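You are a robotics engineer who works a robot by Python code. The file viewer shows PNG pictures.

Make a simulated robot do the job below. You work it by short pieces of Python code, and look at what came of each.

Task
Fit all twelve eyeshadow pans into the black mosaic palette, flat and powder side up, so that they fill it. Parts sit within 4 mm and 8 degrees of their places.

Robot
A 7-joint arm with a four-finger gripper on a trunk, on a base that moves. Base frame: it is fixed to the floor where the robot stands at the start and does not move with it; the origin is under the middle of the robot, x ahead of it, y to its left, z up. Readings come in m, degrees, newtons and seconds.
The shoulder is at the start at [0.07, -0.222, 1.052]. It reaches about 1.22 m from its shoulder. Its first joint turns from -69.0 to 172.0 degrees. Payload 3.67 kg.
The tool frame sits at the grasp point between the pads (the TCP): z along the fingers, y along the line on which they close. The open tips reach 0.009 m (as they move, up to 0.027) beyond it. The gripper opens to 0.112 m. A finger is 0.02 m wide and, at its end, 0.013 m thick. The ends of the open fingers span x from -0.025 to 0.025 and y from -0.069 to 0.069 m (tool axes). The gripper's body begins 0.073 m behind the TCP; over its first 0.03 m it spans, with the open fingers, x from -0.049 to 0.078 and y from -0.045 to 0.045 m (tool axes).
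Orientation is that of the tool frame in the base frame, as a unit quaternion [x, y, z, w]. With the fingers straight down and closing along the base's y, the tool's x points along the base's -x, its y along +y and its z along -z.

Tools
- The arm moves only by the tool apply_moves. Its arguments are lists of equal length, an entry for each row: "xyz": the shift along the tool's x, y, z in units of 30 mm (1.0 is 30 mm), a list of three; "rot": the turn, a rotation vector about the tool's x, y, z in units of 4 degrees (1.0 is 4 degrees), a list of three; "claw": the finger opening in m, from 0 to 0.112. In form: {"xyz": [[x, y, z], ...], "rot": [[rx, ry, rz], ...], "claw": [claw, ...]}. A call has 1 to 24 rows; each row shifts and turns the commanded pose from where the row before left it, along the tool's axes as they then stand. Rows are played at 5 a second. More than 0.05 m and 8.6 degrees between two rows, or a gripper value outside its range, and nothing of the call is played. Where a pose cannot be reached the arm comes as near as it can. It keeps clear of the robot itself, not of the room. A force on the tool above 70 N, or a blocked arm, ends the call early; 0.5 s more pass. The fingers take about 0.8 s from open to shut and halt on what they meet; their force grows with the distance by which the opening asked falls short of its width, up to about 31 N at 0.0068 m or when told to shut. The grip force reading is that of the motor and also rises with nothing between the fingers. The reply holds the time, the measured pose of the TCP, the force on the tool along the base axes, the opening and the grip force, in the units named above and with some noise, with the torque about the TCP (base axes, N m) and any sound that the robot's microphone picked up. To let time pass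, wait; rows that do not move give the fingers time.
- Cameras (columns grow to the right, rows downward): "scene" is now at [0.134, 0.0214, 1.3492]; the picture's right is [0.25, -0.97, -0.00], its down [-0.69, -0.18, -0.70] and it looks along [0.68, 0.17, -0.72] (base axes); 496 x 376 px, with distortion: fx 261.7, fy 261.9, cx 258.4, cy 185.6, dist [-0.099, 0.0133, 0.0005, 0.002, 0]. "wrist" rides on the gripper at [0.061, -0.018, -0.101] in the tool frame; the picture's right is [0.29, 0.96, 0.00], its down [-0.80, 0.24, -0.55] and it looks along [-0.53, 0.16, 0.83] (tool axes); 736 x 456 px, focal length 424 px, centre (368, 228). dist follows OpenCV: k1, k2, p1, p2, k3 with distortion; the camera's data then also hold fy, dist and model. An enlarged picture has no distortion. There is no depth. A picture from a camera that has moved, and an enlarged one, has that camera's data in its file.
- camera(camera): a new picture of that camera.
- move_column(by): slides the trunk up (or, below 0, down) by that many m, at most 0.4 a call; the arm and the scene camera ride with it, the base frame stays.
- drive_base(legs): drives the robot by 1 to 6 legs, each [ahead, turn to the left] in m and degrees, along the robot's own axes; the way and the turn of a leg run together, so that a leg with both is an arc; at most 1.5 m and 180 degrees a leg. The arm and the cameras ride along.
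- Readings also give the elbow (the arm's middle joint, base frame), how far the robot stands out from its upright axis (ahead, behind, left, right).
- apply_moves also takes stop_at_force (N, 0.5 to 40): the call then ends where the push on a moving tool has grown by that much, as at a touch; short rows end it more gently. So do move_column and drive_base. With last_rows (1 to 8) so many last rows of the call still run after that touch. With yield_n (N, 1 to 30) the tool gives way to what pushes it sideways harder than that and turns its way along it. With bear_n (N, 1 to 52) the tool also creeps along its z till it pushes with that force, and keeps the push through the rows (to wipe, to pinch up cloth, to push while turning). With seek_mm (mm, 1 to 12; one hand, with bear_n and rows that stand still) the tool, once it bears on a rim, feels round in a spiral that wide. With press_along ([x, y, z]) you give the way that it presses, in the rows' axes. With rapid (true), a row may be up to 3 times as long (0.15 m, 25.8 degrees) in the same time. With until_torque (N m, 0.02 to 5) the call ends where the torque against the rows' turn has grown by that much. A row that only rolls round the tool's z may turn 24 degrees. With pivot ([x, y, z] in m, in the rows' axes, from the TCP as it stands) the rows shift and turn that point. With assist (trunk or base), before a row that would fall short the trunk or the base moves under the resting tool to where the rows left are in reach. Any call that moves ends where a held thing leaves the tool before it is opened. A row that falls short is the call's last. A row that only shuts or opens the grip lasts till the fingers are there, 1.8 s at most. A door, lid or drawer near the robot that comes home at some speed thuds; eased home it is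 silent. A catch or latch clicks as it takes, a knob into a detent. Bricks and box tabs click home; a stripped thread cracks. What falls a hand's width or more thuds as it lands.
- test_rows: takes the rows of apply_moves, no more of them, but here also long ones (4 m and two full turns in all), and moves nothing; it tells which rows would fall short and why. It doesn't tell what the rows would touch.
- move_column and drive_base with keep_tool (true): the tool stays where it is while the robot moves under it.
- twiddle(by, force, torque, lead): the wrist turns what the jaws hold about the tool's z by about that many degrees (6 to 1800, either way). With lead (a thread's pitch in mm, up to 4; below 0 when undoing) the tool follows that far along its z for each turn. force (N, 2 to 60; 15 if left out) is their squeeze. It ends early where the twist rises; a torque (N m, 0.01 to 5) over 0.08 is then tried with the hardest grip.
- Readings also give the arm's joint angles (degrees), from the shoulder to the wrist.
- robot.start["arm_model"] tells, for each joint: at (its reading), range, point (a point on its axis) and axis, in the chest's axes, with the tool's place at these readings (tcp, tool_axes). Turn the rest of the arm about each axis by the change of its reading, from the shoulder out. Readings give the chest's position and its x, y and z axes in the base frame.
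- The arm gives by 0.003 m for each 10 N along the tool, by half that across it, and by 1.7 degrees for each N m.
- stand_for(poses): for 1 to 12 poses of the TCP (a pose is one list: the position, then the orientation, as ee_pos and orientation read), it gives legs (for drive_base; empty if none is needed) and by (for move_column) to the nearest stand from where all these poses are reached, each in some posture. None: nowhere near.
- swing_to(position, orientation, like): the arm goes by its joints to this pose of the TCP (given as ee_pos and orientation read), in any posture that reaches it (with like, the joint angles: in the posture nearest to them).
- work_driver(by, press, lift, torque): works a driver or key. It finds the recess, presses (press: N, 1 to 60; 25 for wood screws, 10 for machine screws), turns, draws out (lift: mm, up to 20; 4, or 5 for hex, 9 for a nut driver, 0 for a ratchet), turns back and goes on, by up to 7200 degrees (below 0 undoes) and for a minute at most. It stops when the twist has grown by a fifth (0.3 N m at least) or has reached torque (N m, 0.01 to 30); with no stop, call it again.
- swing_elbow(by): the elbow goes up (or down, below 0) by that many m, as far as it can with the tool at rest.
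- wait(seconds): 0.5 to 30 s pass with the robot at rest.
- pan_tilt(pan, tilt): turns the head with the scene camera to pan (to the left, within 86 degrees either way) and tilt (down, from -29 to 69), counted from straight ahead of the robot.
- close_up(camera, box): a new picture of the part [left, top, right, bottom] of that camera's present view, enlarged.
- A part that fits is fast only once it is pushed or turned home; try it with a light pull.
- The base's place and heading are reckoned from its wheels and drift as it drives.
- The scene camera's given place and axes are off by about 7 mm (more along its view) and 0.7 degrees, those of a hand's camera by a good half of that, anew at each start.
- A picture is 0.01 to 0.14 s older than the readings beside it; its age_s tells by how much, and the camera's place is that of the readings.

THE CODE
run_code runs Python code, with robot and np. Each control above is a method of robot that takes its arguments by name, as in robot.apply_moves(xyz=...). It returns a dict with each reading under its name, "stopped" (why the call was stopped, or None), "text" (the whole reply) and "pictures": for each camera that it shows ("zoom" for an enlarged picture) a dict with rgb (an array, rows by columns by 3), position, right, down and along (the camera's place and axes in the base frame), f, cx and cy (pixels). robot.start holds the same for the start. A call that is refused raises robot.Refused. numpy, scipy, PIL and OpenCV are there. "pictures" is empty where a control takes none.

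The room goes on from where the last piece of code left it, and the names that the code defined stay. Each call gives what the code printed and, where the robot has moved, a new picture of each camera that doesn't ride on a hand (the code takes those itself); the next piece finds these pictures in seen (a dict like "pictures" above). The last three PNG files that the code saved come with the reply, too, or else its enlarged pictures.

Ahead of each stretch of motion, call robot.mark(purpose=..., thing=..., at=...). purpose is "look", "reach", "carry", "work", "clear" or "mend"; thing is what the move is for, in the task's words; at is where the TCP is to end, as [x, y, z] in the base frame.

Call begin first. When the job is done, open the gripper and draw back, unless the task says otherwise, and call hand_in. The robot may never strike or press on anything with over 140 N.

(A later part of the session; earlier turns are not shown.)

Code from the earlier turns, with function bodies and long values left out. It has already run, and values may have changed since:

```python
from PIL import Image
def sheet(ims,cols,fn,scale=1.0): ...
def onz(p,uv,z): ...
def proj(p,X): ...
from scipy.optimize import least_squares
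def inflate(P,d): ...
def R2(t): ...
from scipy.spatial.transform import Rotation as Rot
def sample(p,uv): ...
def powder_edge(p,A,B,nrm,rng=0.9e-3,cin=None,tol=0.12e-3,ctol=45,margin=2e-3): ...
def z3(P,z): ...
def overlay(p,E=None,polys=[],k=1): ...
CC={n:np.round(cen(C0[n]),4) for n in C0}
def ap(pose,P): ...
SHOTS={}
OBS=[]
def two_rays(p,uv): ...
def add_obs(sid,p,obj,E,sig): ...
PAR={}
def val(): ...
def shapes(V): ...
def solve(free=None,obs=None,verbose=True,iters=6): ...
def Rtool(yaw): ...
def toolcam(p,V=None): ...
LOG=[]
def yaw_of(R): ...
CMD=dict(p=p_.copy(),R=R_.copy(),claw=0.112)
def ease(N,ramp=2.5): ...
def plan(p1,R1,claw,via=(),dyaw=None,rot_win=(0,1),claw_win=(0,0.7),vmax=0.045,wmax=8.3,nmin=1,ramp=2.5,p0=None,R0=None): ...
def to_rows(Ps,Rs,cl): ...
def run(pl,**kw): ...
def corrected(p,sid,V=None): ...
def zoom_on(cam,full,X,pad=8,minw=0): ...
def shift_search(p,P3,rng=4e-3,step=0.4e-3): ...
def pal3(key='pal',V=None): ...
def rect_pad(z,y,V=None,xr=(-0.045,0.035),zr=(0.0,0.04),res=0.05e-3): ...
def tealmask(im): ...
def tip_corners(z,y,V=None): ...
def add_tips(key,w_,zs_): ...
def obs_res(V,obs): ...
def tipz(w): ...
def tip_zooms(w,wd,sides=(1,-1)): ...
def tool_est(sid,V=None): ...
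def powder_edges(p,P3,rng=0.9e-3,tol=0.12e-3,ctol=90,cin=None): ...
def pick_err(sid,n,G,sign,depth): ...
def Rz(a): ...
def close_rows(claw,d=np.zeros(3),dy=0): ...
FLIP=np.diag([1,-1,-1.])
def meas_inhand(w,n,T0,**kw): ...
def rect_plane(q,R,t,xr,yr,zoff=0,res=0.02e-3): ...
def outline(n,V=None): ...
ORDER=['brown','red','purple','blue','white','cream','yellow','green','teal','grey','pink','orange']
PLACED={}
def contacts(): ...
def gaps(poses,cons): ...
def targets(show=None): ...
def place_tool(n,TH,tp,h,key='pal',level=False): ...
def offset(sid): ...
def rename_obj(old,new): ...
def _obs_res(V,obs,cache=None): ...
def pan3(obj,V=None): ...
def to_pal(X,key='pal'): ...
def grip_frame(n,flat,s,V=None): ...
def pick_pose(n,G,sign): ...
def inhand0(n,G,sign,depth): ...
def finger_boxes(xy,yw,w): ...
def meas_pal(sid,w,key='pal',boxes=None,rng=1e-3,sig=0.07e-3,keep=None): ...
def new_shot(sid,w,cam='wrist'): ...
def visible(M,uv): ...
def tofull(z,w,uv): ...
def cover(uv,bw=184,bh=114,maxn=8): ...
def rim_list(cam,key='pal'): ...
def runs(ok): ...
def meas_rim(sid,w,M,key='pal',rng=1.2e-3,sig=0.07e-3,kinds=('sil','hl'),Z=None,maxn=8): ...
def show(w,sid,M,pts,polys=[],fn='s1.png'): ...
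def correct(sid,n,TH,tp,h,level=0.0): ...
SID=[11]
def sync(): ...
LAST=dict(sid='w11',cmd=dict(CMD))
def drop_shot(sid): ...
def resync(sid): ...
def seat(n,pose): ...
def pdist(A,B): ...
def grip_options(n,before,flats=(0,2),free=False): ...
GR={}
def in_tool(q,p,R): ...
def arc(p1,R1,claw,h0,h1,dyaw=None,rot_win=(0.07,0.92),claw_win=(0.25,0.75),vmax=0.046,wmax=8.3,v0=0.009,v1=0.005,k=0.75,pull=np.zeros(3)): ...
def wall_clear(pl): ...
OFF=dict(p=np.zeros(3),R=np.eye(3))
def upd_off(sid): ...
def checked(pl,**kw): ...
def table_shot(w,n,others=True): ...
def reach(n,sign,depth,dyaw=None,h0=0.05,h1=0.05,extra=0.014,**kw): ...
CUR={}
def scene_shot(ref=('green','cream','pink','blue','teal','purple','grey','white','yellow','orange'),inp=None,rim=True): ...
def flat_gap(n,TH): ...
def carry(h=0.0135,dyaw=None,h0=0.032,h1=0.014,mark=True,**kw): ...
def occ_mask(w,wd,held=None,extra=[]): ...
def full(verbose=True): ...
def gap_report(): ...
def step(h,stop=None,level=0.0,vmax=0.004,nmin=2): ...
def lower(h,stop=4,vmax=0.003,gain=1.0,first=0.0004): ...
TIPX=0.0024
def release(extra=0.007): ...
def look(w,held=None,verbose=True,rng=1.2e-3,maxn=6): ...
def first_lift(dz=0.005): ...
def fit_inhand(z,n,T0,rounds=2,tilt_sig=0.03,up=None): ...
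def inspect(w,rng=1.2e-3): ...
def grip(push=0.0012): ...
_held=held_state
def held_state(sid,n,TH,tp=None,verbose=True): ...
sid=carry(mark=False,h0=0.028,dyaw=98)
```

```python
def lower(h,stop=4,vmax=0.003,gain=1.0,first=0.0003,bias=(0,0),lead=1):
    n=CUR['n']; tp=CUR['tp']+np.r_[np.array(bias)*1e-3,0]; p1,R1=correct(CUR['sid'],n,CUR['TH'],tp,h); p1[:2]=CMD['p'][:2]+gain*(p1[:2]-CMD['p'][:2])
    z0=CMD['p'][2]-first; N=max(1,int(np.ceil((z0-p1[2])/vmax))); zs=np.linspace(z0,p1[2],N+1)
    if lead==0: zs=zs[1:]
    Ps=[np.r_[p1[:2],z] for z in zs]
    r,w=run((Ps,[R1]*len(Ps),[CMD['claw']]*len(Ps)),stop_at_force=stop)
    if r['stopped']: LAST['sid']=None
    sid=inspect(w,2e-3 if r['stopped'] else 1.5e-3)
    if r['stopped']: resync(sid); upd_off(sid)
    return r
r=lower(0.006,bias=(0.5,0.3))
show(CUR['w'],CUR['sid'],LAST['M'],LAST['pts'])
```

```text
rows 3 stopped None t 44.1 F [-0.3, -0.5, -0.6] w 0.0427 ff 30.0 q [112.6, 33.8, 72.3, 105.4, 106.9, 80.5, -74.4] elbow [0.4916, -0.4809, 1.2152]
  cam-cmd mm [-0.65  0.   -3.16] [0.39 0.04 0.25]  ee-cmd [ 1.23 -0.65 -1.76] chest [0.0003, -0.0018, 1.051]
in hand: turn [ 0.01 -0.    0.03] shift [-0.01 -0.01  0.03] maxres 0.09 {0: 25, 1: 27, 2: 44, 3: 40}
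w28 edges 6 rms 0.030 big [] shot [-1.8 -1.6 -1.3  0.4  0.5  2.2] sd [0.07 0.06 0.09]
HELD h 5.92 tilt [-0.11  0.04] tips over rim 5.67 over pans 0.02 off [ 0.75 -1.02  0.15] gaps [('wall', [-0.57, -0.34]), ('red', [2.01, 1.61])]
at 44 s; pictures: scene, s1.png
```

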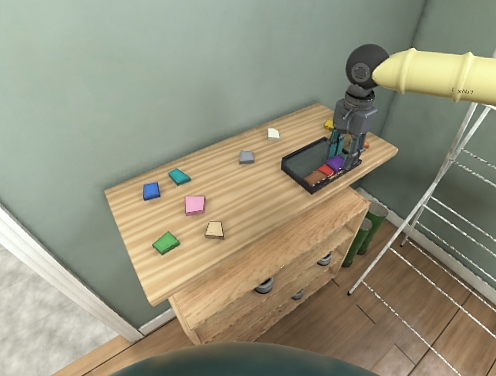

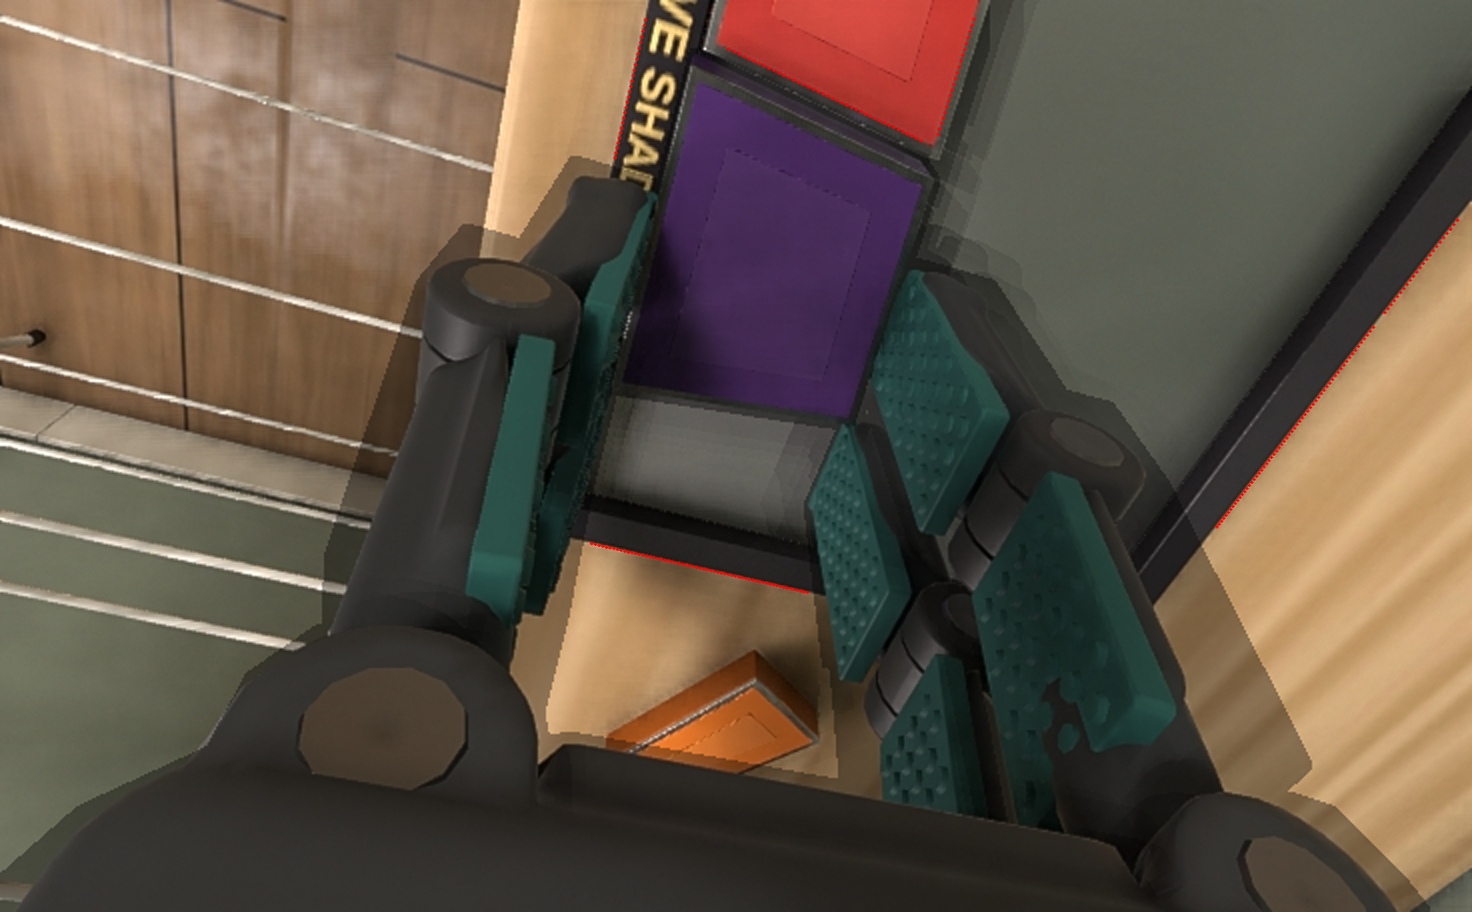

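```python
r=robot.wait(seconds=1.0); w=robot.camera(camera='wrist')['pictures']['wrist']; print(r['joint angles'],r['ee_pos'],r['mean force'])
sid=inspect(w,1.5e-3)
# history of measured minus commanded pose over the palette
for L in LOG[-16:]:
    s=[k for k,v in SHOTS.items() if v['cam']=='wrist' and np.allclose(v['t'],L['w']['position'])]
    if s:
        p,R=tool_est(s[0]); e=p-L['cmd']['p']; print(L['r']['time'],s[0],'act-cmd (u,v,z)',np.round(np.r_[e[:2]@R2(PAR['pal'][0][2]),e[2]]*1000,2),'cmd',np.round(np.r_[to_pal(L['cmd']['p'][:2]),L['cmd']['p'][2]]*1000,2),L['r']['joint angles'])
```

```text
[112.6, 33.8, 72.3, 105.4, 106.9, 80.5, -74.5] [0.7079, -0.0557, 0.9271] [0.1, -0.04, -0.38]
in hand: turn [-0.    0.   -0.02] shift [-0.01  0.    0.01] maxres 0.08 {0: 25, 1: 28, 2: 46, 3: 39}
w29 edges 6 rms 0.022 big [] shot [-1.8 -1.9 -0.1  0.4  0.4  2.2] sd [0.07 0.06 0.09]
HELD h 5.73 tilt [-0.12  0.05] tips over rim 5.49 over pans -0.16 off [ 0.77 -0.94  0.31] gaps [('wall', [-0.58, -0.19]), ('red', [1.96, 1.68])]
22.7 w17 act-cmd (u,v,z) [-0.56 -0.78 -1.04] cmd [-57.72 -52.41 920.91] [105.5, 32.6, 82.8, 115.1, 102.3, 85.7, -161.0]
25.6 w18 act-cmd (u,v,z) [-1.64 -0.62  0.4 ] cmd [ 90.45 188.21 913.84] [103.1, 10.0, 77.3, 66.2, 106.0, 85.5, -124.4]
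29.9 w20 act-cmd (u,v,z) [-1.36  0.35 -0.02] cmd [ -6.13 -39.81 933.95] [112.5, 32.4, 74.6, 109.2, 107.1, 81.3, -74.2]
30.5 w21 act-cmd (u,v,z) [-0.59  0.88 -0.03] cmd [ -5.89 -40.71 931.96] [112.3, 32.8, 74.7, 109.6, 106.6, 80.5, -74.2]
31.4 w22 act-cmd (u,v,z) [-0.48  0.41 -0.63] cmd [ -6.63 -41.39 926.01] [112.0, 32.8, 74.4, 109.9, 106.2, 80.2, -73.9]
32.2 w23 act-cmd (u,v,z) [-0.13  1.    1.15] cmd [ -6.79 -40.89 921.33] [111.8, 32.7, 74.2, 109.8, 106.0, 79.9, -73.4]
32.8 w24 act-cmd (u,v,z) [-0.33  0.54 -0.19] cmd [ -7.29 -41.34 923.13] [111.9, 32.8, 74.2, 110.0, 106.0, 79.9, -73.8]
33.7 w25 act-cmd (u,v,z) [-0.67  1.02 -0.02] cmd [ -7.29 -41.34 923.13] [111.8, 32.7, 74.2, 109.8, 106.4, 80.1, -73.9]
37.6 w26 act-cmd (u,v,z) [ 0.37 -0.76  0.62] cmd [-241.54  136.04  915.12] [121.3, -0.3, 67.3, 97.2, 120.9, 66.7, 42.1]
43.0 w27 act-cmd (u,v,z) [-0.74  1.52 -0.93] cmd [ 40.13 -38.1  935.24] [112.9, 33.5, 72.6, 105.1, 107.4, 80.9, -74.0]
44.1 w28 act-cmd (u,v,z) [-0.51  0.24 -0.97] cmd [ 41.65 -39.79 929.06] [112.6, 33.8, 72.3, 105.4, 106.9, 80.5, -74.4]
at 45 s; pictures: scene, 315_zoom.png, 316_zoom.png, 317_zoom.png
```

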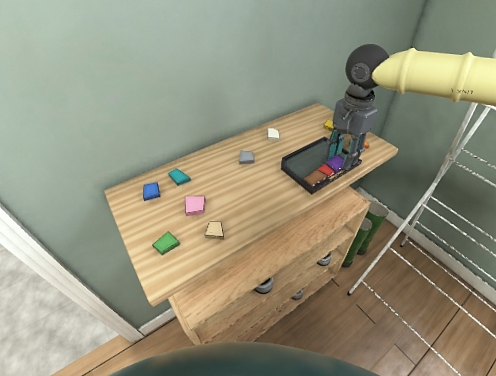

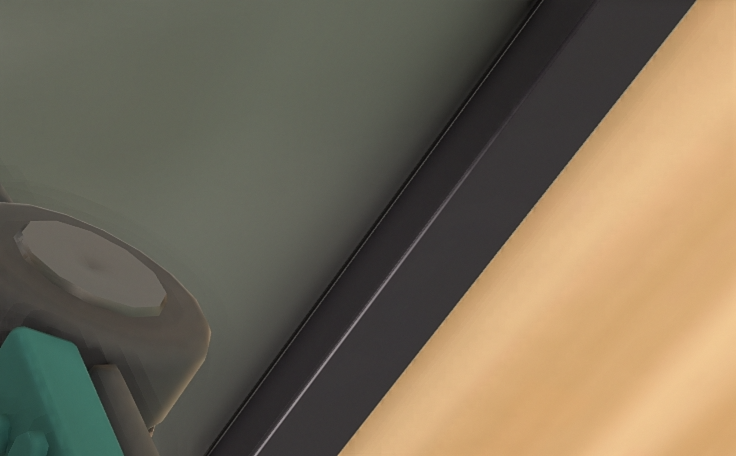

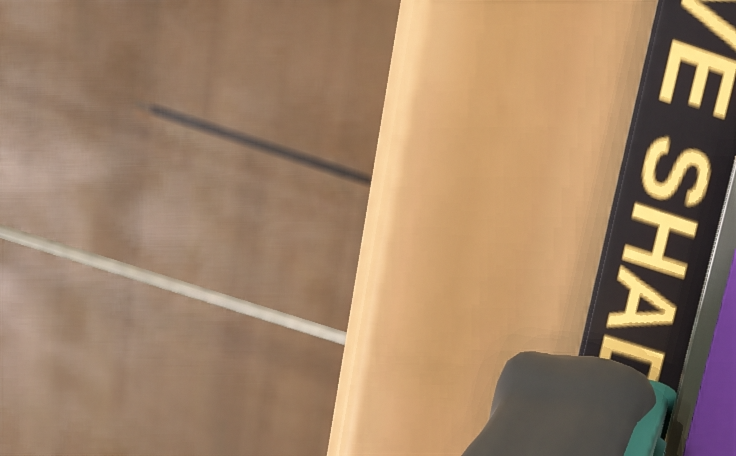

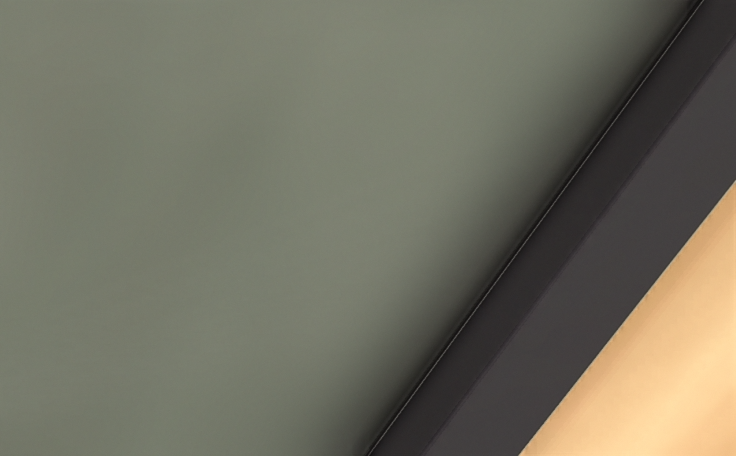

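```python
HIST=[]   # (offset xyz, yaw offset, weight) over the palette in this placing
PRI=dict(p=np.r_[R2(PAR['pal'][0][2])@np.array([-0.5e-3,0.6e-3]),-0.4e-3],yaw=0.15)
def note_off(sid,wt):
    p,R=tool_est(sid); HIST.append((p-CMD['p'],(yaw_of(R)-yaw_of(CMD['R'])+180)%360-180,wt))
def mean_off():
    H=HIST+[(PRI['p'],PRI['yaw'],PRI.get('w',0.8))]; W=sum(h[2] for h in H)
    return sum(h[0]*h[2] for h in H)/W,sum(h[1]*h[2] for h in H)/W
def aim(tp,h):
    sid=CUR['sid']; p1,R1=correct(sid,CUR['n'],CUR['TH'],tp,h); p,R=tool_est(sid); mp,my=mean_off()
    return p1+(p-CMD['p'])-mp,Rz((yaw_of(R)-yaw_of(CMD['R'])+180)%360-180-my)@R1
def lower(h,stop=4,vmax=0.003,first=0.0003,bias=(0,0),lead=1):
    n=CUR['n']; p1,R1=aim(CUR['tp']+np.r_[np.array(bias)*1e-3,0],h)
    z0=max(CMD['p'][2]-first,p1[2]); N=max(1,int(np.ceil((z0-p1[2])/vmax))); zs=np.linspace(z0,p1[2],N+1)
    if lead==0: zs=zs[1:]
    Ps=[np.r_[p1[:2],z] for z in zs]
    r,w=run((Ps,[R1]*len(Ps),[CMD['claw']]*len(Ps)),**({'stop_at_force':stop} if stop else {}))
    if r['stopped']: LAST['sid']=None
    sid=inspect(w,2e-3 if r['stopped'] else 1.5e-3)
    if r['stopped']:
        p,R=tool_est(sid); CMD['p']=np.r_[CMD['p'][:2],p[2]-mean_off()[0][2]]; LAST['cmd']=dict(CMD); upd_off(sid)
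    elif abs(r['contact_force'][2])<2: note_off(sid,1.0)
    return r
p,R=tool_est('w27'); HIST.append((p-LOG[-2]['cmd']['p'],0.0,0.3)); note_off(CUR['sid'],1.0)
r=lower(0.0008,bias=(0,0.25))
```

```text
rows 3 stopped None t 46.2 F [0.3, 0.1, -0.6] w 0.0427 ff 30.1 q [112.4, 33.7, 72.1, 105.5, 106.7, 80.2, -73.9] elbow [0.4928, -0.481, 1.2118]
  cam-cmd mm [-0.02  0.06 -2.64] [ 0.3  -0.09  0.08]  ee-cmd [ 1.48 -0.57 -0.81] chest [0.0004, -0.0018, 1.051]
in hand: turn [0.   0.   0.01] shift [-0.01 -0.    0.02] maxres 0.09 {0: 25, 1: 27, 2: 44, 3: 39}
w30 edges 5 rms 0.013 big [] shot [-0.5 -1.  -1.1 -0.1  0.3  2. ] sd [0.14 0.1  0.11]
HELD h 0.90 tilt [-0.2   0.05] tips over rim 0.72 over pans -4.94 off [ 0.27 -0.12 -0.2 ] gaps [('wall', [0.5, 0.41]), ('red', [1.53, 0.89])]
at 46 s; pictures: scene, 324_zoom.png, 325_zoom.png, 326_zoom.png
```

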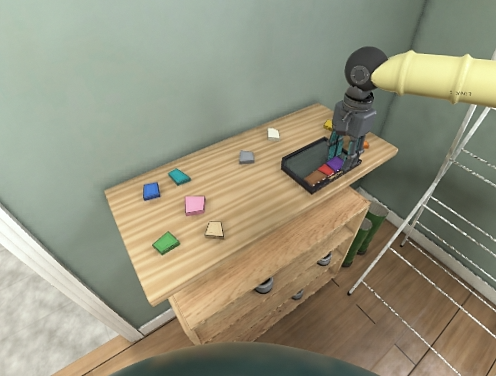

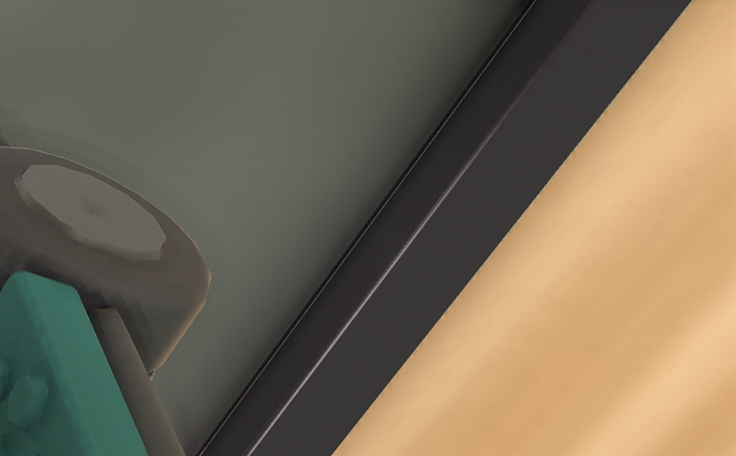

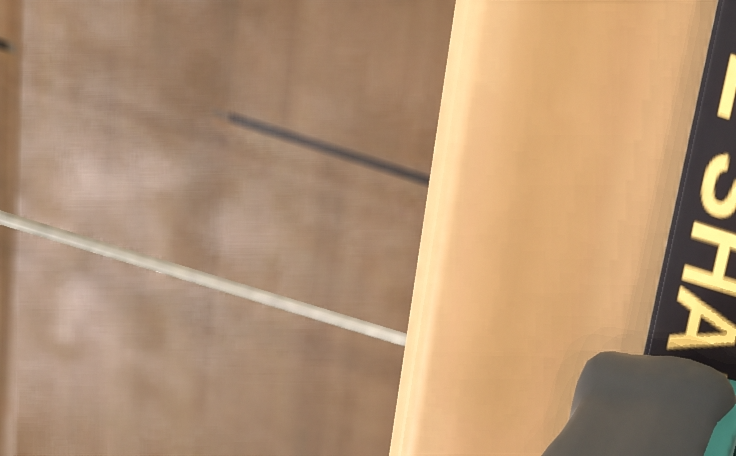

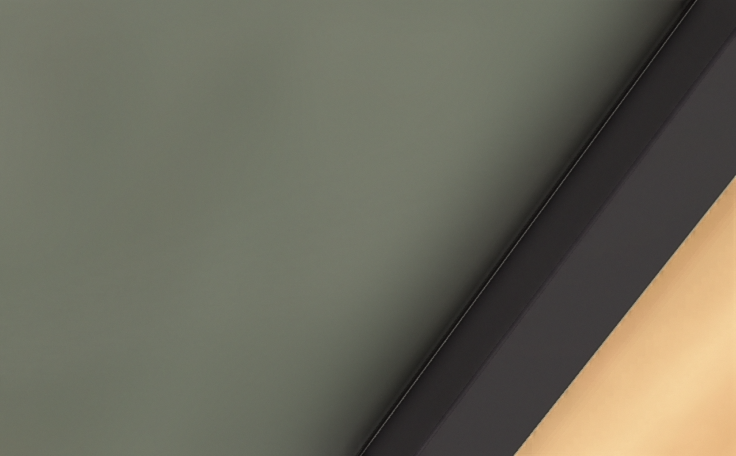

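```python
def show(w,sid,M,pts,polys=[],fn='s1.png',k=1.3,extra=None):
    q=corrected(w,sid); im=overlay(q,pts,polys,k=1)
    sheet([im]+([extra] if extra is not None else []),2 if extra is not None else 1,fn)
def end_place():
    mp,my=mean_off(); PRI.update(p=mp,yaw=my); HIST.clear(); OFF.update(p=mp,R=Rz(my))
r=release(); end_place()
show(CUR['w'],CUR['sid'],LAST['M'],LAST['pts'],fn='s2.png')
print('next gaps:'); targets('blue')
if abs(LOG[-1]['r']['contact_force'][2])<2:
    r=reach('blue',-1,0.0025,dyaw=-15)
    sheet([CUR['w']['rgb'],CUR['im']],2,'s1.png')
```

```text
rows 1 stopped None t 47.2 F [0.5, 0.2, -0.5] w 0.0497 ff 0.0 q [112.3, 33.7, 72.1, 105.4, 106.7, 80.1, -73.9] elbow [0.4928, -0.481, 1.2118]
  cam-cmd mm [ 0.25 -0.02 -3.16] [ 0.32 -0.08  0.08]  ee-cmd [ 1.78 -0.67 -1.31] chest [0.0004, -0.0018, 1.051]
in hand: turn [ 0.86 -0.55  0.18] shift [ 0.04  0.04 -0.87] maxres 0.03 {0: 33, 1: 34, 2: 44, 3: 40}
w31 edges 11 rms 0.059 big [] shot [-0.2 -1.1 -1.6 -0.1  0.4  1.8] sd [0.05 0.05 0.07]
fit rms 0.069 {'dp': [2.079], 'rimdz': [2.609], 'floordz': [8.225], 'palgeo': [172.767, 120.798, 18.307, 8.618]} [172.59 120.62]
moved on release [ 0.3   0.25 -0.1 ]
[('brown', 'wall', [0.55, 0.9]), ('brown', 'wall', [0.28, 0.47]), ('red', 'wall', [0.4, 0.75]), ('red', 'brown', [0.29, 0.61]), ('purple', 'wall', [0.8, 0.61]), ('purple', 'red', [1.65, 0.93])]
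next gaps:
planned gaps blue [('wall', [0.63, 0.58]), ('wall', [0.94, 0.88]), ('purple', [0.88, 0.97]), ('teal', [0.94, 0.91])] min all 0.28
rows 15 wall clearance 27 mm every row is in reach
rows 15 stopped None t 50.6 F [-1.0, -0.1, -0.1] w 0.0597 ff 0.1 q [115.1, -13.2, 78.7, 91.9, 114.9, 73.1, -26.7] elbow [0.5231, -0.0669, 1.256]
  cam-cmd mm [-1.76  0.94 -0.97] [ 0.28 -0.    0.28]  ee-cmd [-2.12  1.05 -2.18] chest [0.0002, 0.001, 1.0531]
w32 edges 4 res [ 0.02 -0.   -0.04  0.03  0.03 -0.01 -0.   -0.01] shot [-0.4  0.3  0.1  0.5 -0.6 -0.7]
to correct [ 1.22 -0.03  0.64] -0.19
at 51 s; pictures: scene, s2.png, s1.png
```

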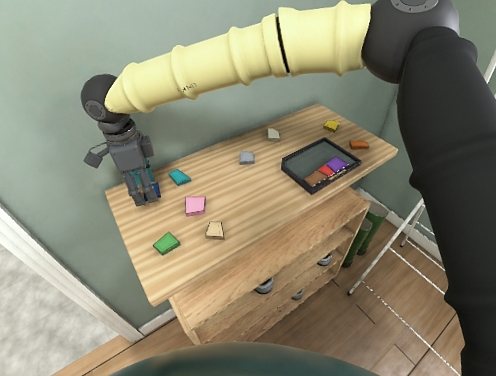

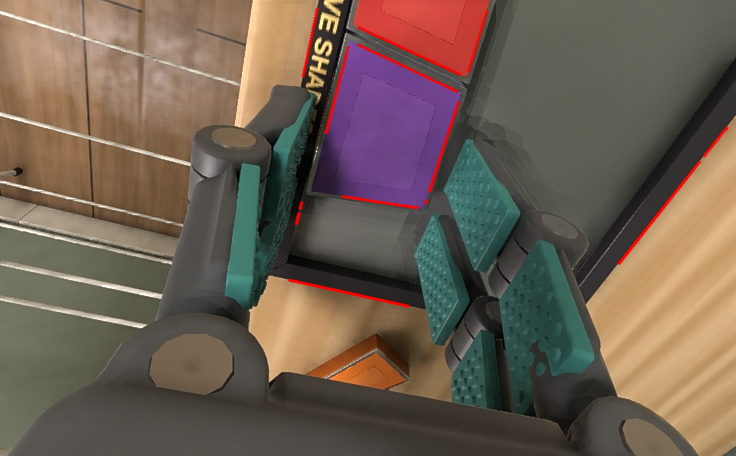

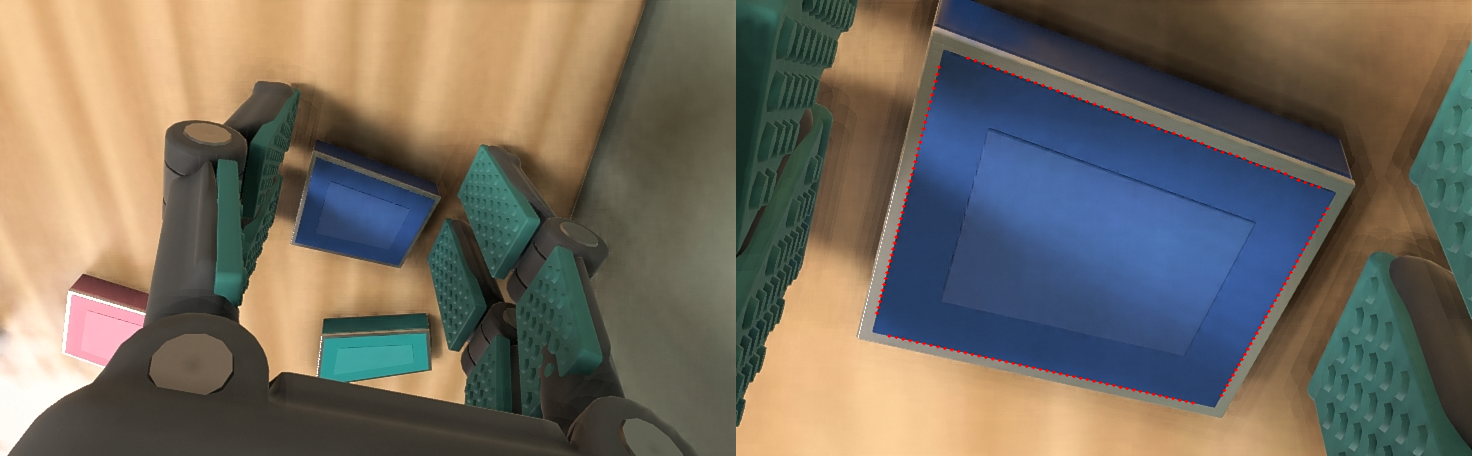

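```python
def flat_gap(n,TH):
    P=z3(outline(n)-CC[n],0)@TH[0].T+TH[1]; ang=[abs(np.degrees(np.arctan((P[(i+1)%len(P),1]-P[i,1])/(P[(i+1)%len(P),0]-P[i,0])))) for i in range(len(P))]; i=int(np.argmin(ang))
    print('flat edge ends (x,y) mm',np.round(P[[i,(i+1)%len(P)],:2]*1000,2).tolist(),'angle %.2f'%ang[i]); CUR['flat']=ang[i]
def carry(h=0.0135,dyaw=None,h0=0.032,h1=0.014,mark=True,bias=(0,0),**kw):
    n=CUR['n']; TH=CUR['TH']; TG=targets(n); CUR['tp']=TG[n]; pt,Rt=place_tool(n,TH,TG[n]+np.r_[np.array(bias)*1e-3,0],h)
    if mark: robot.mark(purpose='carry',thing=n+' eyeshadow pan',at=(pt-[0,0,h]).tolist())
    if dyaw is not None: dyaw=dyaw+((yaw_of(Rt)-PRI['yaw']-yaw_of(CMD['R'])-dyaw+180)%360-180)
    kw.setdefault('vmax',0.038); kw.setdefault('v0',0.006); kw.setdefault('v1',0.003); kw.setdefault('k',0.65)
    r,w=checked(arc(pt-PRI['p'],Rtool(yaw_of(Rt)-PRI['yaw']),CMD['claw'],h0,h1,dyaw,**kw))
    assert r['stopped'] is None
    LAST['sid']=None; sid=inspect(w,2.2e-3); HIST.clear(); note_off(sid,0.4); return sid
r=grip(); gim=CUR['im']
if CUR['flat']<0.3:
    sid=carry(dyaw=-159,bias=(0.4,0.3),h0=0.034,h1=0.016,rot_win=(0.06,0.94))
    show(CUR['w'],sid,LAST['M'],LAST['pts'],extra=gim)
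else: Image.fromarray(gim).save('s1.png')
```

```text
rows 3 stopped None t 52.0 F [0.1, 0.6, 0.7] w 0.0469 ff 29.9 q [115.2, -13.2, 78.7, 91.7, 115.0, 73.1, -26.5] elbow [0.5236, -0.0711, 1.2559]
  cam-cmd mm [-0.85  1.24 -2.03] [ 0.34  0.08 -0.03]  ee-cmd [-0.62  1.48 -1.02] chest [0.0003, 0.0008, 1.0531]
in hand: turn [ 0.12 -0.37  0.  ] shift [0.38 0.24 0.49] maxres 0.04 {0: 33, 1: 44, 2: 30, 3: 46}
flat edge ends (x,y) mm [[8.3, -22.91], [-31.05, -22.91]] angle 0.00
real depth 4.27 planned width 46.0
planned gaps blue [('wall', [0.63, 0.58]), ('wall', [0.94, 0.88]), ('purple', [0.88, 0.97]), ('teal', [0.94, 0.91])] min all 0.28
rows 22 wall clearance 28 mm every row is in reach
rows 22 stopped None t 56.7 F [0.1, 0.6, -0.2] w 0.0469 ff 30.3 q [133.8, 21.7, 41.4, 101.2, 129.7, 60.4, 84.2] elbow [0.4434, -0.389, 1.3714]
  cam-cmd mm [-0.88  0.08 -1.91] [ 0.08 -0.22  0.44]  ee-cmd [-0.06  0.06 -1.9 ] chest [0.0006, 0.0003, 1.0505]
in hand: turn [-0.02  0.08 -0.06] shift [-0.43  0.16  0.52] maxres 0.03 {0: 10, 1: 37, 2: 40, 3: 46}
w33 edges 12 rms 0.033 big [] shot [ 0.5 -0.3 -2.6  1.1  0.8  0.3] sd [0.07 0.05 0.07]
HELD h 12.14 tilt [-0.05 -0.35] tips over rim 13.85 over pans 8.23 off [0.17 0.52 0.2 ] gaps [('wall', [1.08, 1.16]), ('wall', [0.69, 0.8]), ('purple', [1.05, 1.25])]
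at 57 s; pictures: scene, s1.png
```

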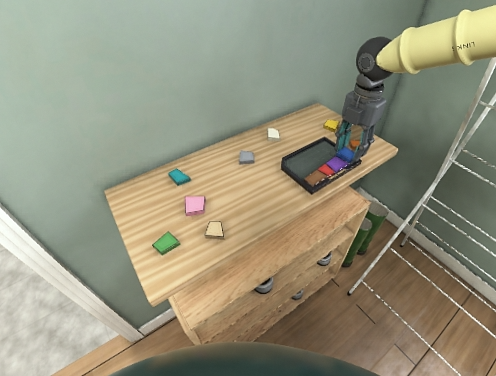

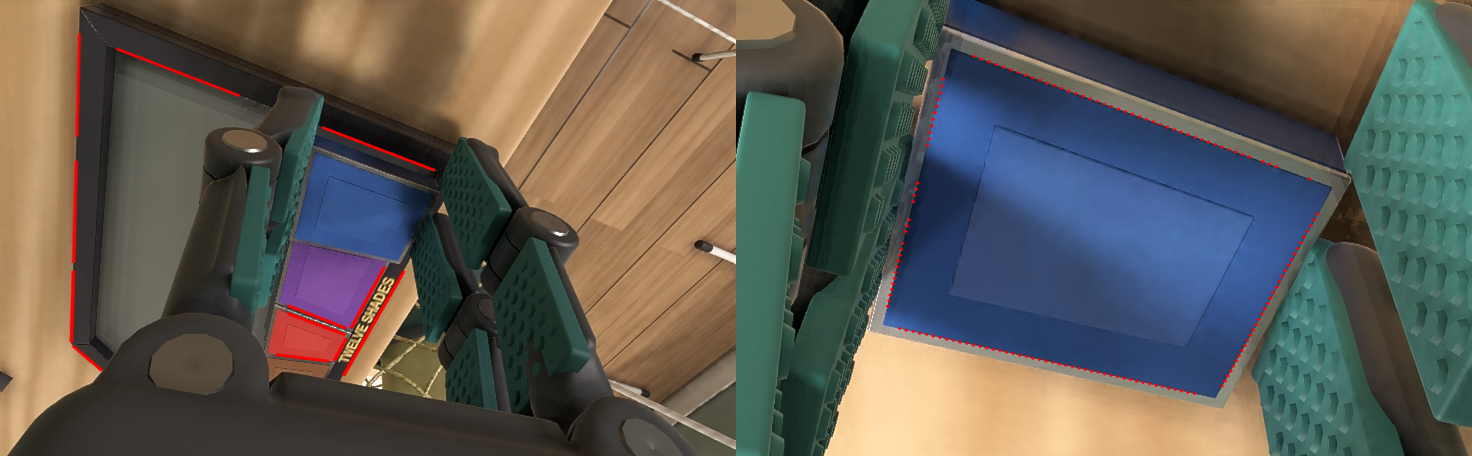

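```python
zh0=CUR['zh']; T00=fit_inhand(zh0,'blue',inhand0('blue',GR['blue'],-1,0.0025),tilt_sig=0.0015,up=CUR['up'])[0]
S=z3(shapes(val())['blue'],0); z=zoom_on('wrist',toolcam(CUR['w']),S@inhand0('blue',GR['blue'],-1,0.0025)[0].T+inhand0('blue',GR['blue'],-1,0.0025)[1],pad=16)
a=dict(toolcam(zh0)); b=dict(toolcam(z)); b['rgb']=(255*(b['rgb']/255.)**0.7).astype(np.uint8)
sheet([overlay(a,None,[S@T00[0].T+T00[1]],k=2),overlay(b,None,[S@T00[0].T+T00[1]],k=2)],1,'s1.png')
```

```text
in hand: turn [ 0.12 -0.37  0.  ] shift [0.38 0.24 0.49] maxres 0.04 {0: 33, 1: 44, 2: 30, 3: 46}
at 57 s; pictures: s1.png
```

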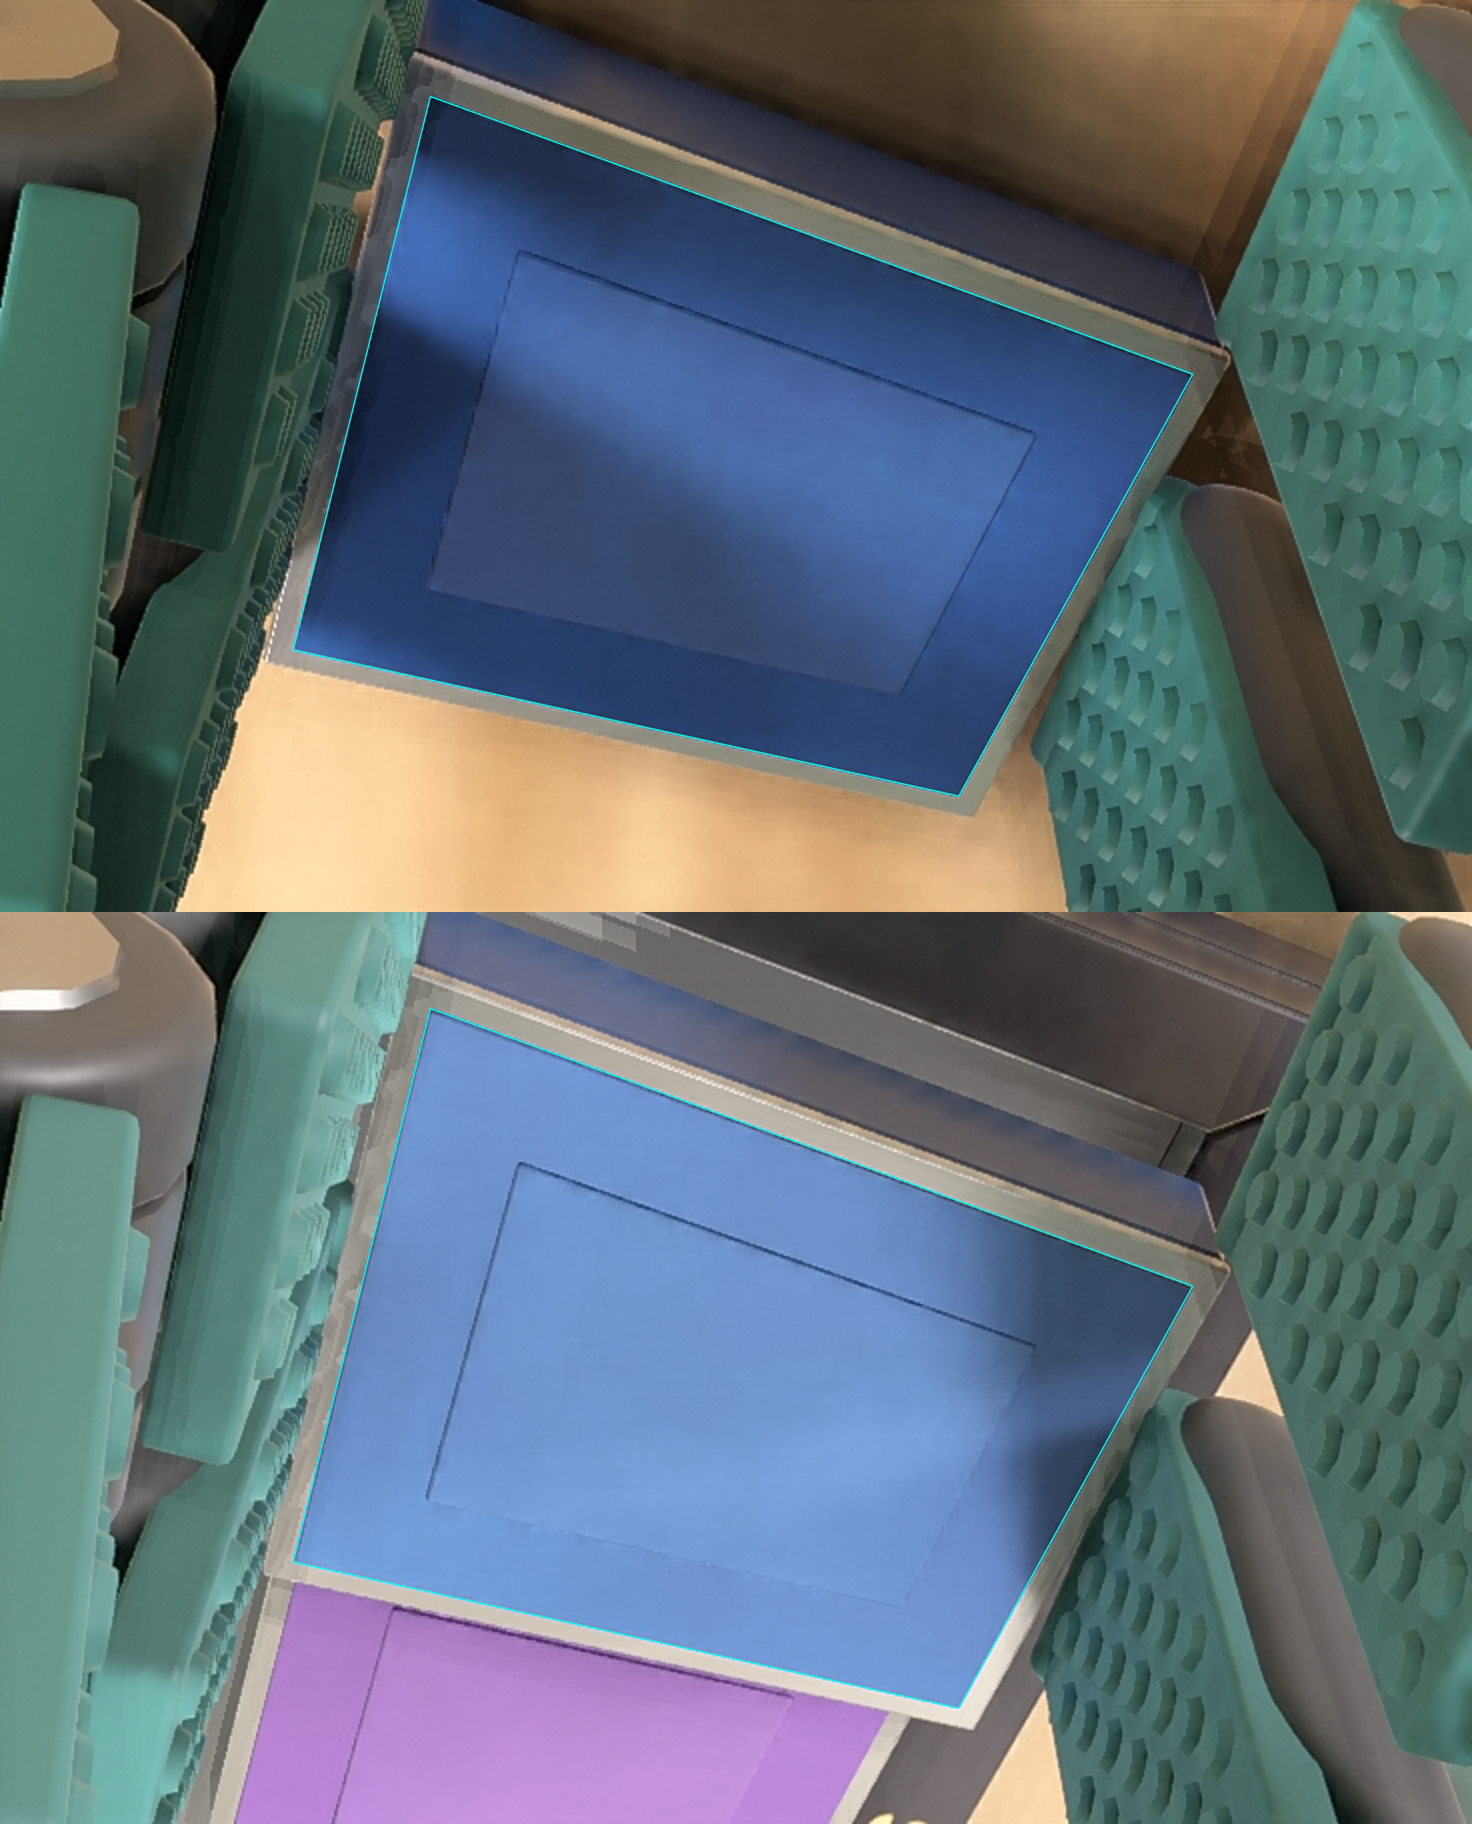

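```python
def refit_held(w):
    n=CUR['n']; T=CUR['T0']; TH,im,zh=meas_inhand(w,n,T,tilt_sig=0.0015,up=CUR['up'])
    # the depth along the view ray is weakly measured: keep it near that of the first fit
    cam=toolcam(w)['position']; d=TH[1]-cam; dz=TH[1][2]-T[1][2]
    if abs(dz)<0.0008: TH=(TH[0],TH[1]-d/d[2]*dz*0.75)
    else: print('!! the pan may have slipped')
    return TH,im
def inspect(w,rng=1.2e-3):
    n=CUR['n']; TH,im=refit_held(w); CUR.update(TH=TH,im=im,w=w)
    sid=look(w,(n,TH),rng=rng); CUR['sid']=sid; upd_off(sid); CUR['state']=held_state(sid,n,TH,CUR['tp']); return sid
_grip=grip
def grip(push=0.0012): r=_grip(push); CUR['T0']=CUR['TH']; return r
CUR['T0']=T00; CUR['TH'],_=refit_held(CUR['w']); held_state(CUR['sid'],'blue',CUR['TH'],CUR['tp'])
PRI['w']=0.3
r=lower(0.0062,bias=(0.1,0.3))
show(CUR['w'],CUR['sid'],LAST['M'],LAST['pts'])
```

```text
in hand: turn [-0.02  0.08 -0.05] shift [-0.43  0.16  0.52] maxres 0.03 {0: 10, 1: 38, 2: 40, 3: 46}
HELD h 12.53 tilt [-0.05 -0.35] tips over rim 13.85 over pans 8.23 off [0.39 0.6  0.2 ] gaps [('wall', [1.17, 1.24]), ('wall', [0.47, 0.57]), ('purple', [1.27, 1.48])]
rows 4 stopped None t 57.9 F [0.6, 0.9, 0.2] w 0.0469 ff 30.1 q [133.4, 21.6, 41.1, 101.3, 129.4, 59.9, 84.2] elbow [0.4466, -0.3906, 1.3712]
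  cam-cmd mm [ 2.45 -0.48 -0.52] [ 0.14 -0.23  0.55]  ee-cmd [ 1.13 -0.64 -2.22] chest [0.0006, 0.0001, 1.0505]
in hand: turn [-0.02  0.08 -0.06] shift [-0.44  0.16  0.53] maxres 0.03 {0: 10, 1: 37, 2: 40, 3: 46}
w34 edges 10 rms 0.025 big [] shot [-0.6 -0.6 -1.1 -1.5  0.8 -0.7] sd [0.09 0.05 0.06]
HELD h 6.18 tilt [-0.08 -0.35] tips over rim 7.49 over pans 1.87 off [1.08 0.43 0.26] gaps [('wall', [0.97, 1.08]), ('wall', [-0.25, -0.1]), ('purple', [1.93, 2.16])]
at 58 s; pictures: scene, s1.png
```

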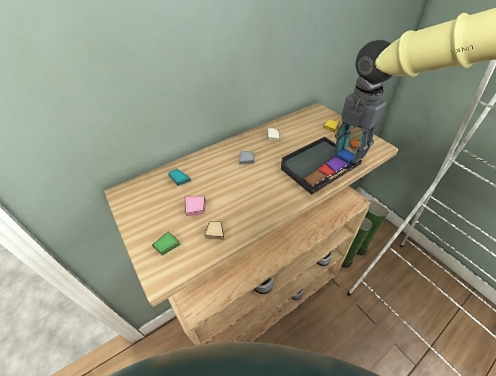

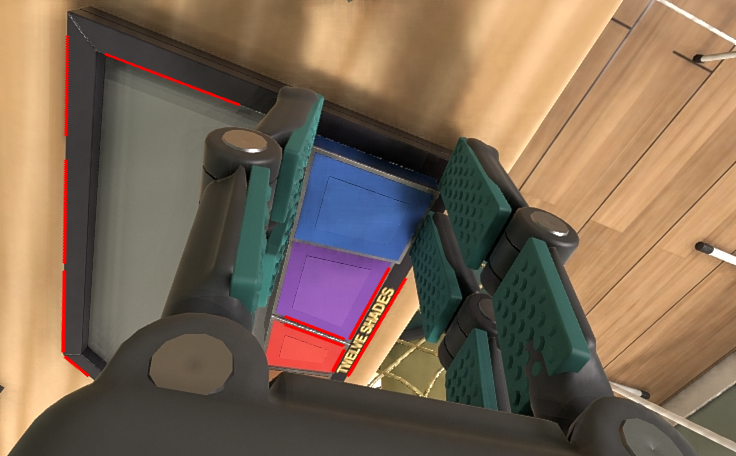

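```python
r=lower(0.0003,bias=(-0.45,0.1))
show(CUR['w'],CUR['sid'],LAST['M'],LAST['pts'])
```

```text
rows 3 stopped None t 58.9 F [0.5, -0.1, -0.2] w 0.0469 ff 30.2 q [133.1, 21.4, 40.9, 101.5, 129.3, 59.4, 84.9] elbow [0.4496, -0.3898, 1.3681]
  cam-cmd mm [ 1.51 -0.22 -0.57] [ 0.14 -0.08  0.21]  ee-cmd [ 1.21 -0.7  -1.43] chest [0.0005, 0.0001, 1.0506]
in hand: turn [-0.02  0.08 -0.06] shift [-0.44  0.17  0.53] maxres 0.03 {0: 10, 1: 37, 2: 40, 3: 46}
w35 edges 10 rms 0.036 big [] shot [ 0.1 -2.2 -1.3 -0.1  1.  -0.6] sd [0.08 0.05 0.08]
HELD h 0.41 tilt [-0.02 -0.4 ] tips over rim 1.73 over pans -3.88 off [-0.08  0.83 -0.24] gaps [('wall', [1.54, 1.35]), ('wall', [1.12, 0.86]), ('purple', [1.03, 0.84])]
at 59 s; pictures: scene, s1.png
```

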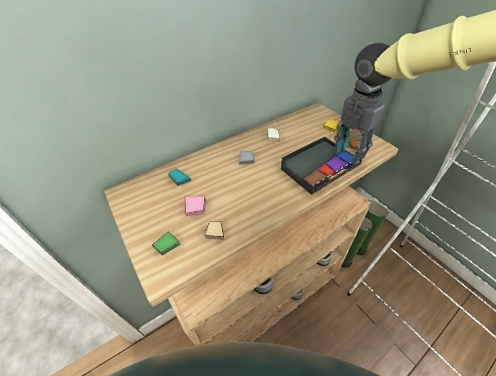

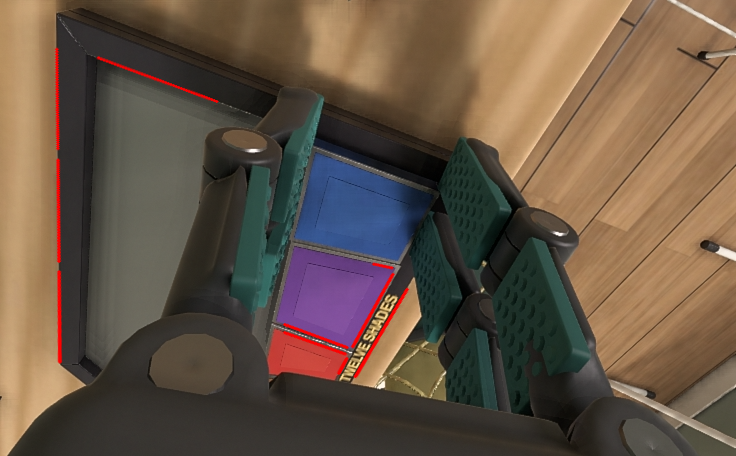

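```python
def nudge(bias=(0,0),h=0.0003,recent=0.7):
    sid=CUR['sid']; tp=CUR['tp']+np.r_[np.array(bias)*1e-3,0]; pa,Ra=aim(tp,h); pb,Rb=correct(sid,CUR['n'],CUR['TH'],tp,h)
    p1=pa*(1-recent)+pb*recent; R1=Rz(recent*((yaw_of(Rb)-yaw_of(Ra)+180)%360-180))@Ra
    r,w=run(([p1]*2,[R1]*2,[CMD['claw']]*2)); sid=inspect(w,1.5e-3); note_off(sid,1.0); return r
r=nudge(bias=(0,-0.2))
show(CUR['w'],CUR['sid'],LAST['M'],LAST['pts'])
```

```text
rows 2 stopped None t 59.4 F [0.4, 1.1, -1.2] w 0.0469 ff 30.1 q [133.2, 21.6, 40.9, 101.6, 129.2, 59.2, 84.9] elbow [0.4485, -0.3907, 1.3696]
  cam-cmd mm [ 2.09 -0.11 -1.19] [ 0.17 -0.28  0.01]  ee-cmd [ 0.52 -0.14 -3.64] chest [0.0004, 0.0002, 1.0505]
in hand: turn [-0.02  0.08 -0.05] shift [-0.44  0.16  0.53] maxres 0.03 {0: 10, 1: 37, 2: 40, 3: 46}
w36 edges 11 rms 0.026 big [] shot [ 0.7 -1.1 -1.1 -1.   0.6  0.2] sd [0.08 0.05 0.06]
HELD h 0.48 tilt [-0.16 -0.46] tips over rim 1.71 over pans -3.91 off [ 0.11 -0.36 -0.24] gaps [('wall', [0.34, 0.15]), ('wall', [0.93, 0.67]), ('purple', [1.08, 0.89])]
at 59 s; pictures: scene, s1.png
```

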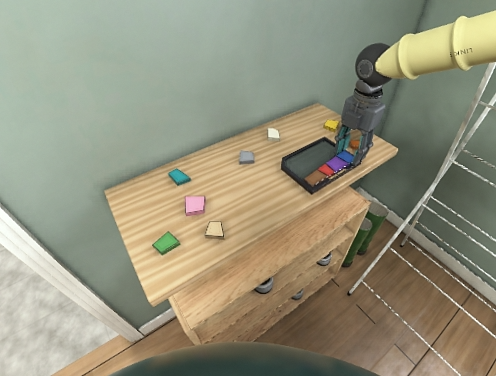

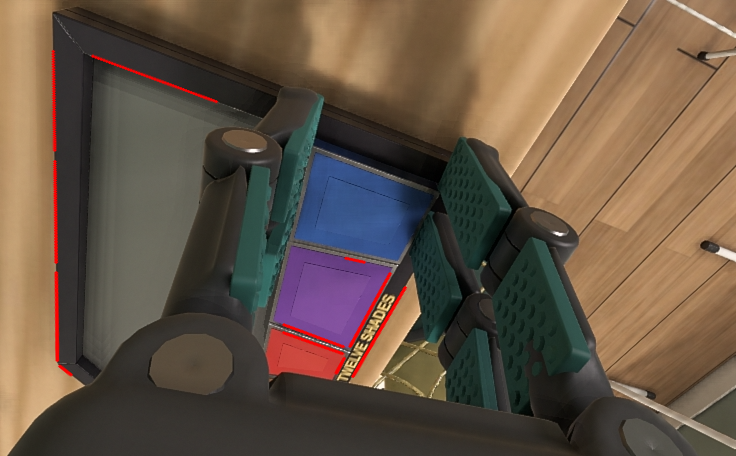

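```python
r=release(); end_place()
show(CUR['w'],CUR['sid'],LAST['M'],LAST['pts'],fn='s2.png')
GR['white']=grip_frame('white',1,0.0148); print(GR['white'],[pick_pose('white',GR['white'],s)[1]%360 for s in(1,-1)])
r=reach('white',1,0.0026,dyaw=-46)
sheet([CUR['w']['rgb'],CUR['im']],2,'s1.png')
```

```text
rows 1 stopped None t 60.1 F [0.0, -0.1, 0.5] w 0.0544 ff 0.1 q [133.1, 21.7, 41.0, 101.6, 129.2, 59.4, 84.5] elbow [0.4484, -0.3909, 1.3678]
  cam-cmd mm [ 1.76  0.11 -0.1 ] [ 0.24 -0.23  0.41]  ee-cmd [ 1.22 -0.94 -0.94] chest [0.0003, 0.0002, 1.0505]
in hand: turn [-0.4   0.53  0.12] shift [-0.52 -0.34  0.56] maxres 0.00 {0: 23, 1: 43, 2: 39, 3: 46}
w37 edges 16 rms 0.030 big [] shot [-0.3 -0.8 -1.4 -0.5 -0.1 -0.3] sd [0.07 0.04 0.06]
fit rms 0.064 {'dp': [2.042], 'rimdz': [2.555], 'floordz': [8.196], 'palgeo': [172.816, 120.797, 18.288, 8.617]} [172.26 120.39]
moved on release [-0.08 -0.1   0.25]
[('brown', 'wall', [0.55, 0.89]), ('brown', 'wall', [0.28, 0.46]), ('red', 'wall', [0.39, 0.72]), ('red', 'brown', [0.32, 0.62]), ('purple', 'wall', [0.82, 0.74]), ('purple', 'red', [1.63, 1.01]), ('blue', 'wall', [0.24, 0.2]), ('blue', 'wall', [1.06, 1.01]), ('blue', 'purple', [0.78, 0.78])]
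(array([-0.0582,  0.0417]), np.float64(1.4377656375103043), np.float64(0.054048488220276844), {'contact': np.float64(-0.005034961676040604), 'com': np.float64(0.0002038749558544858), 'support': (-0.0148, np.float64(0.021856724225555804)), 'vertex': np.float64(-0.0032511270096388305)}) [np.float64(280.417226831215), np.float64(100.41722683121495)]
rows 10 wall clearance 20 mm every row is in reach
rows 10 stopped None t 62.4 F [0.3, -0.3, -0.3] w 0.0684 ff 0.1 q [126.6, -2.7, 42.8, 78.5, 143.3, 61.1, 129.4] elbow [0.4998, -0.1713, 1.337]
  cam-cmd mm [ 1.63  0.58 -0.77] [ 0.19 -0.22  0.58]  ee-cmd [ 1.71  1.16 -0.95] chest [0.0005, 0.0003, 1.0508]
w38 edges 5 res [ 0.02  0.03 -0.04 -0.01  0.03  0.04 -0.   -0.08  0.01 -0.03] shot [-1.1  0.6 -0.7 -1.4 -0.2  0.6]
to correct [ 0.38 -0.04 -1.03] -0.38
at 62 s; pictures: scene, s2.png, s1.png
```

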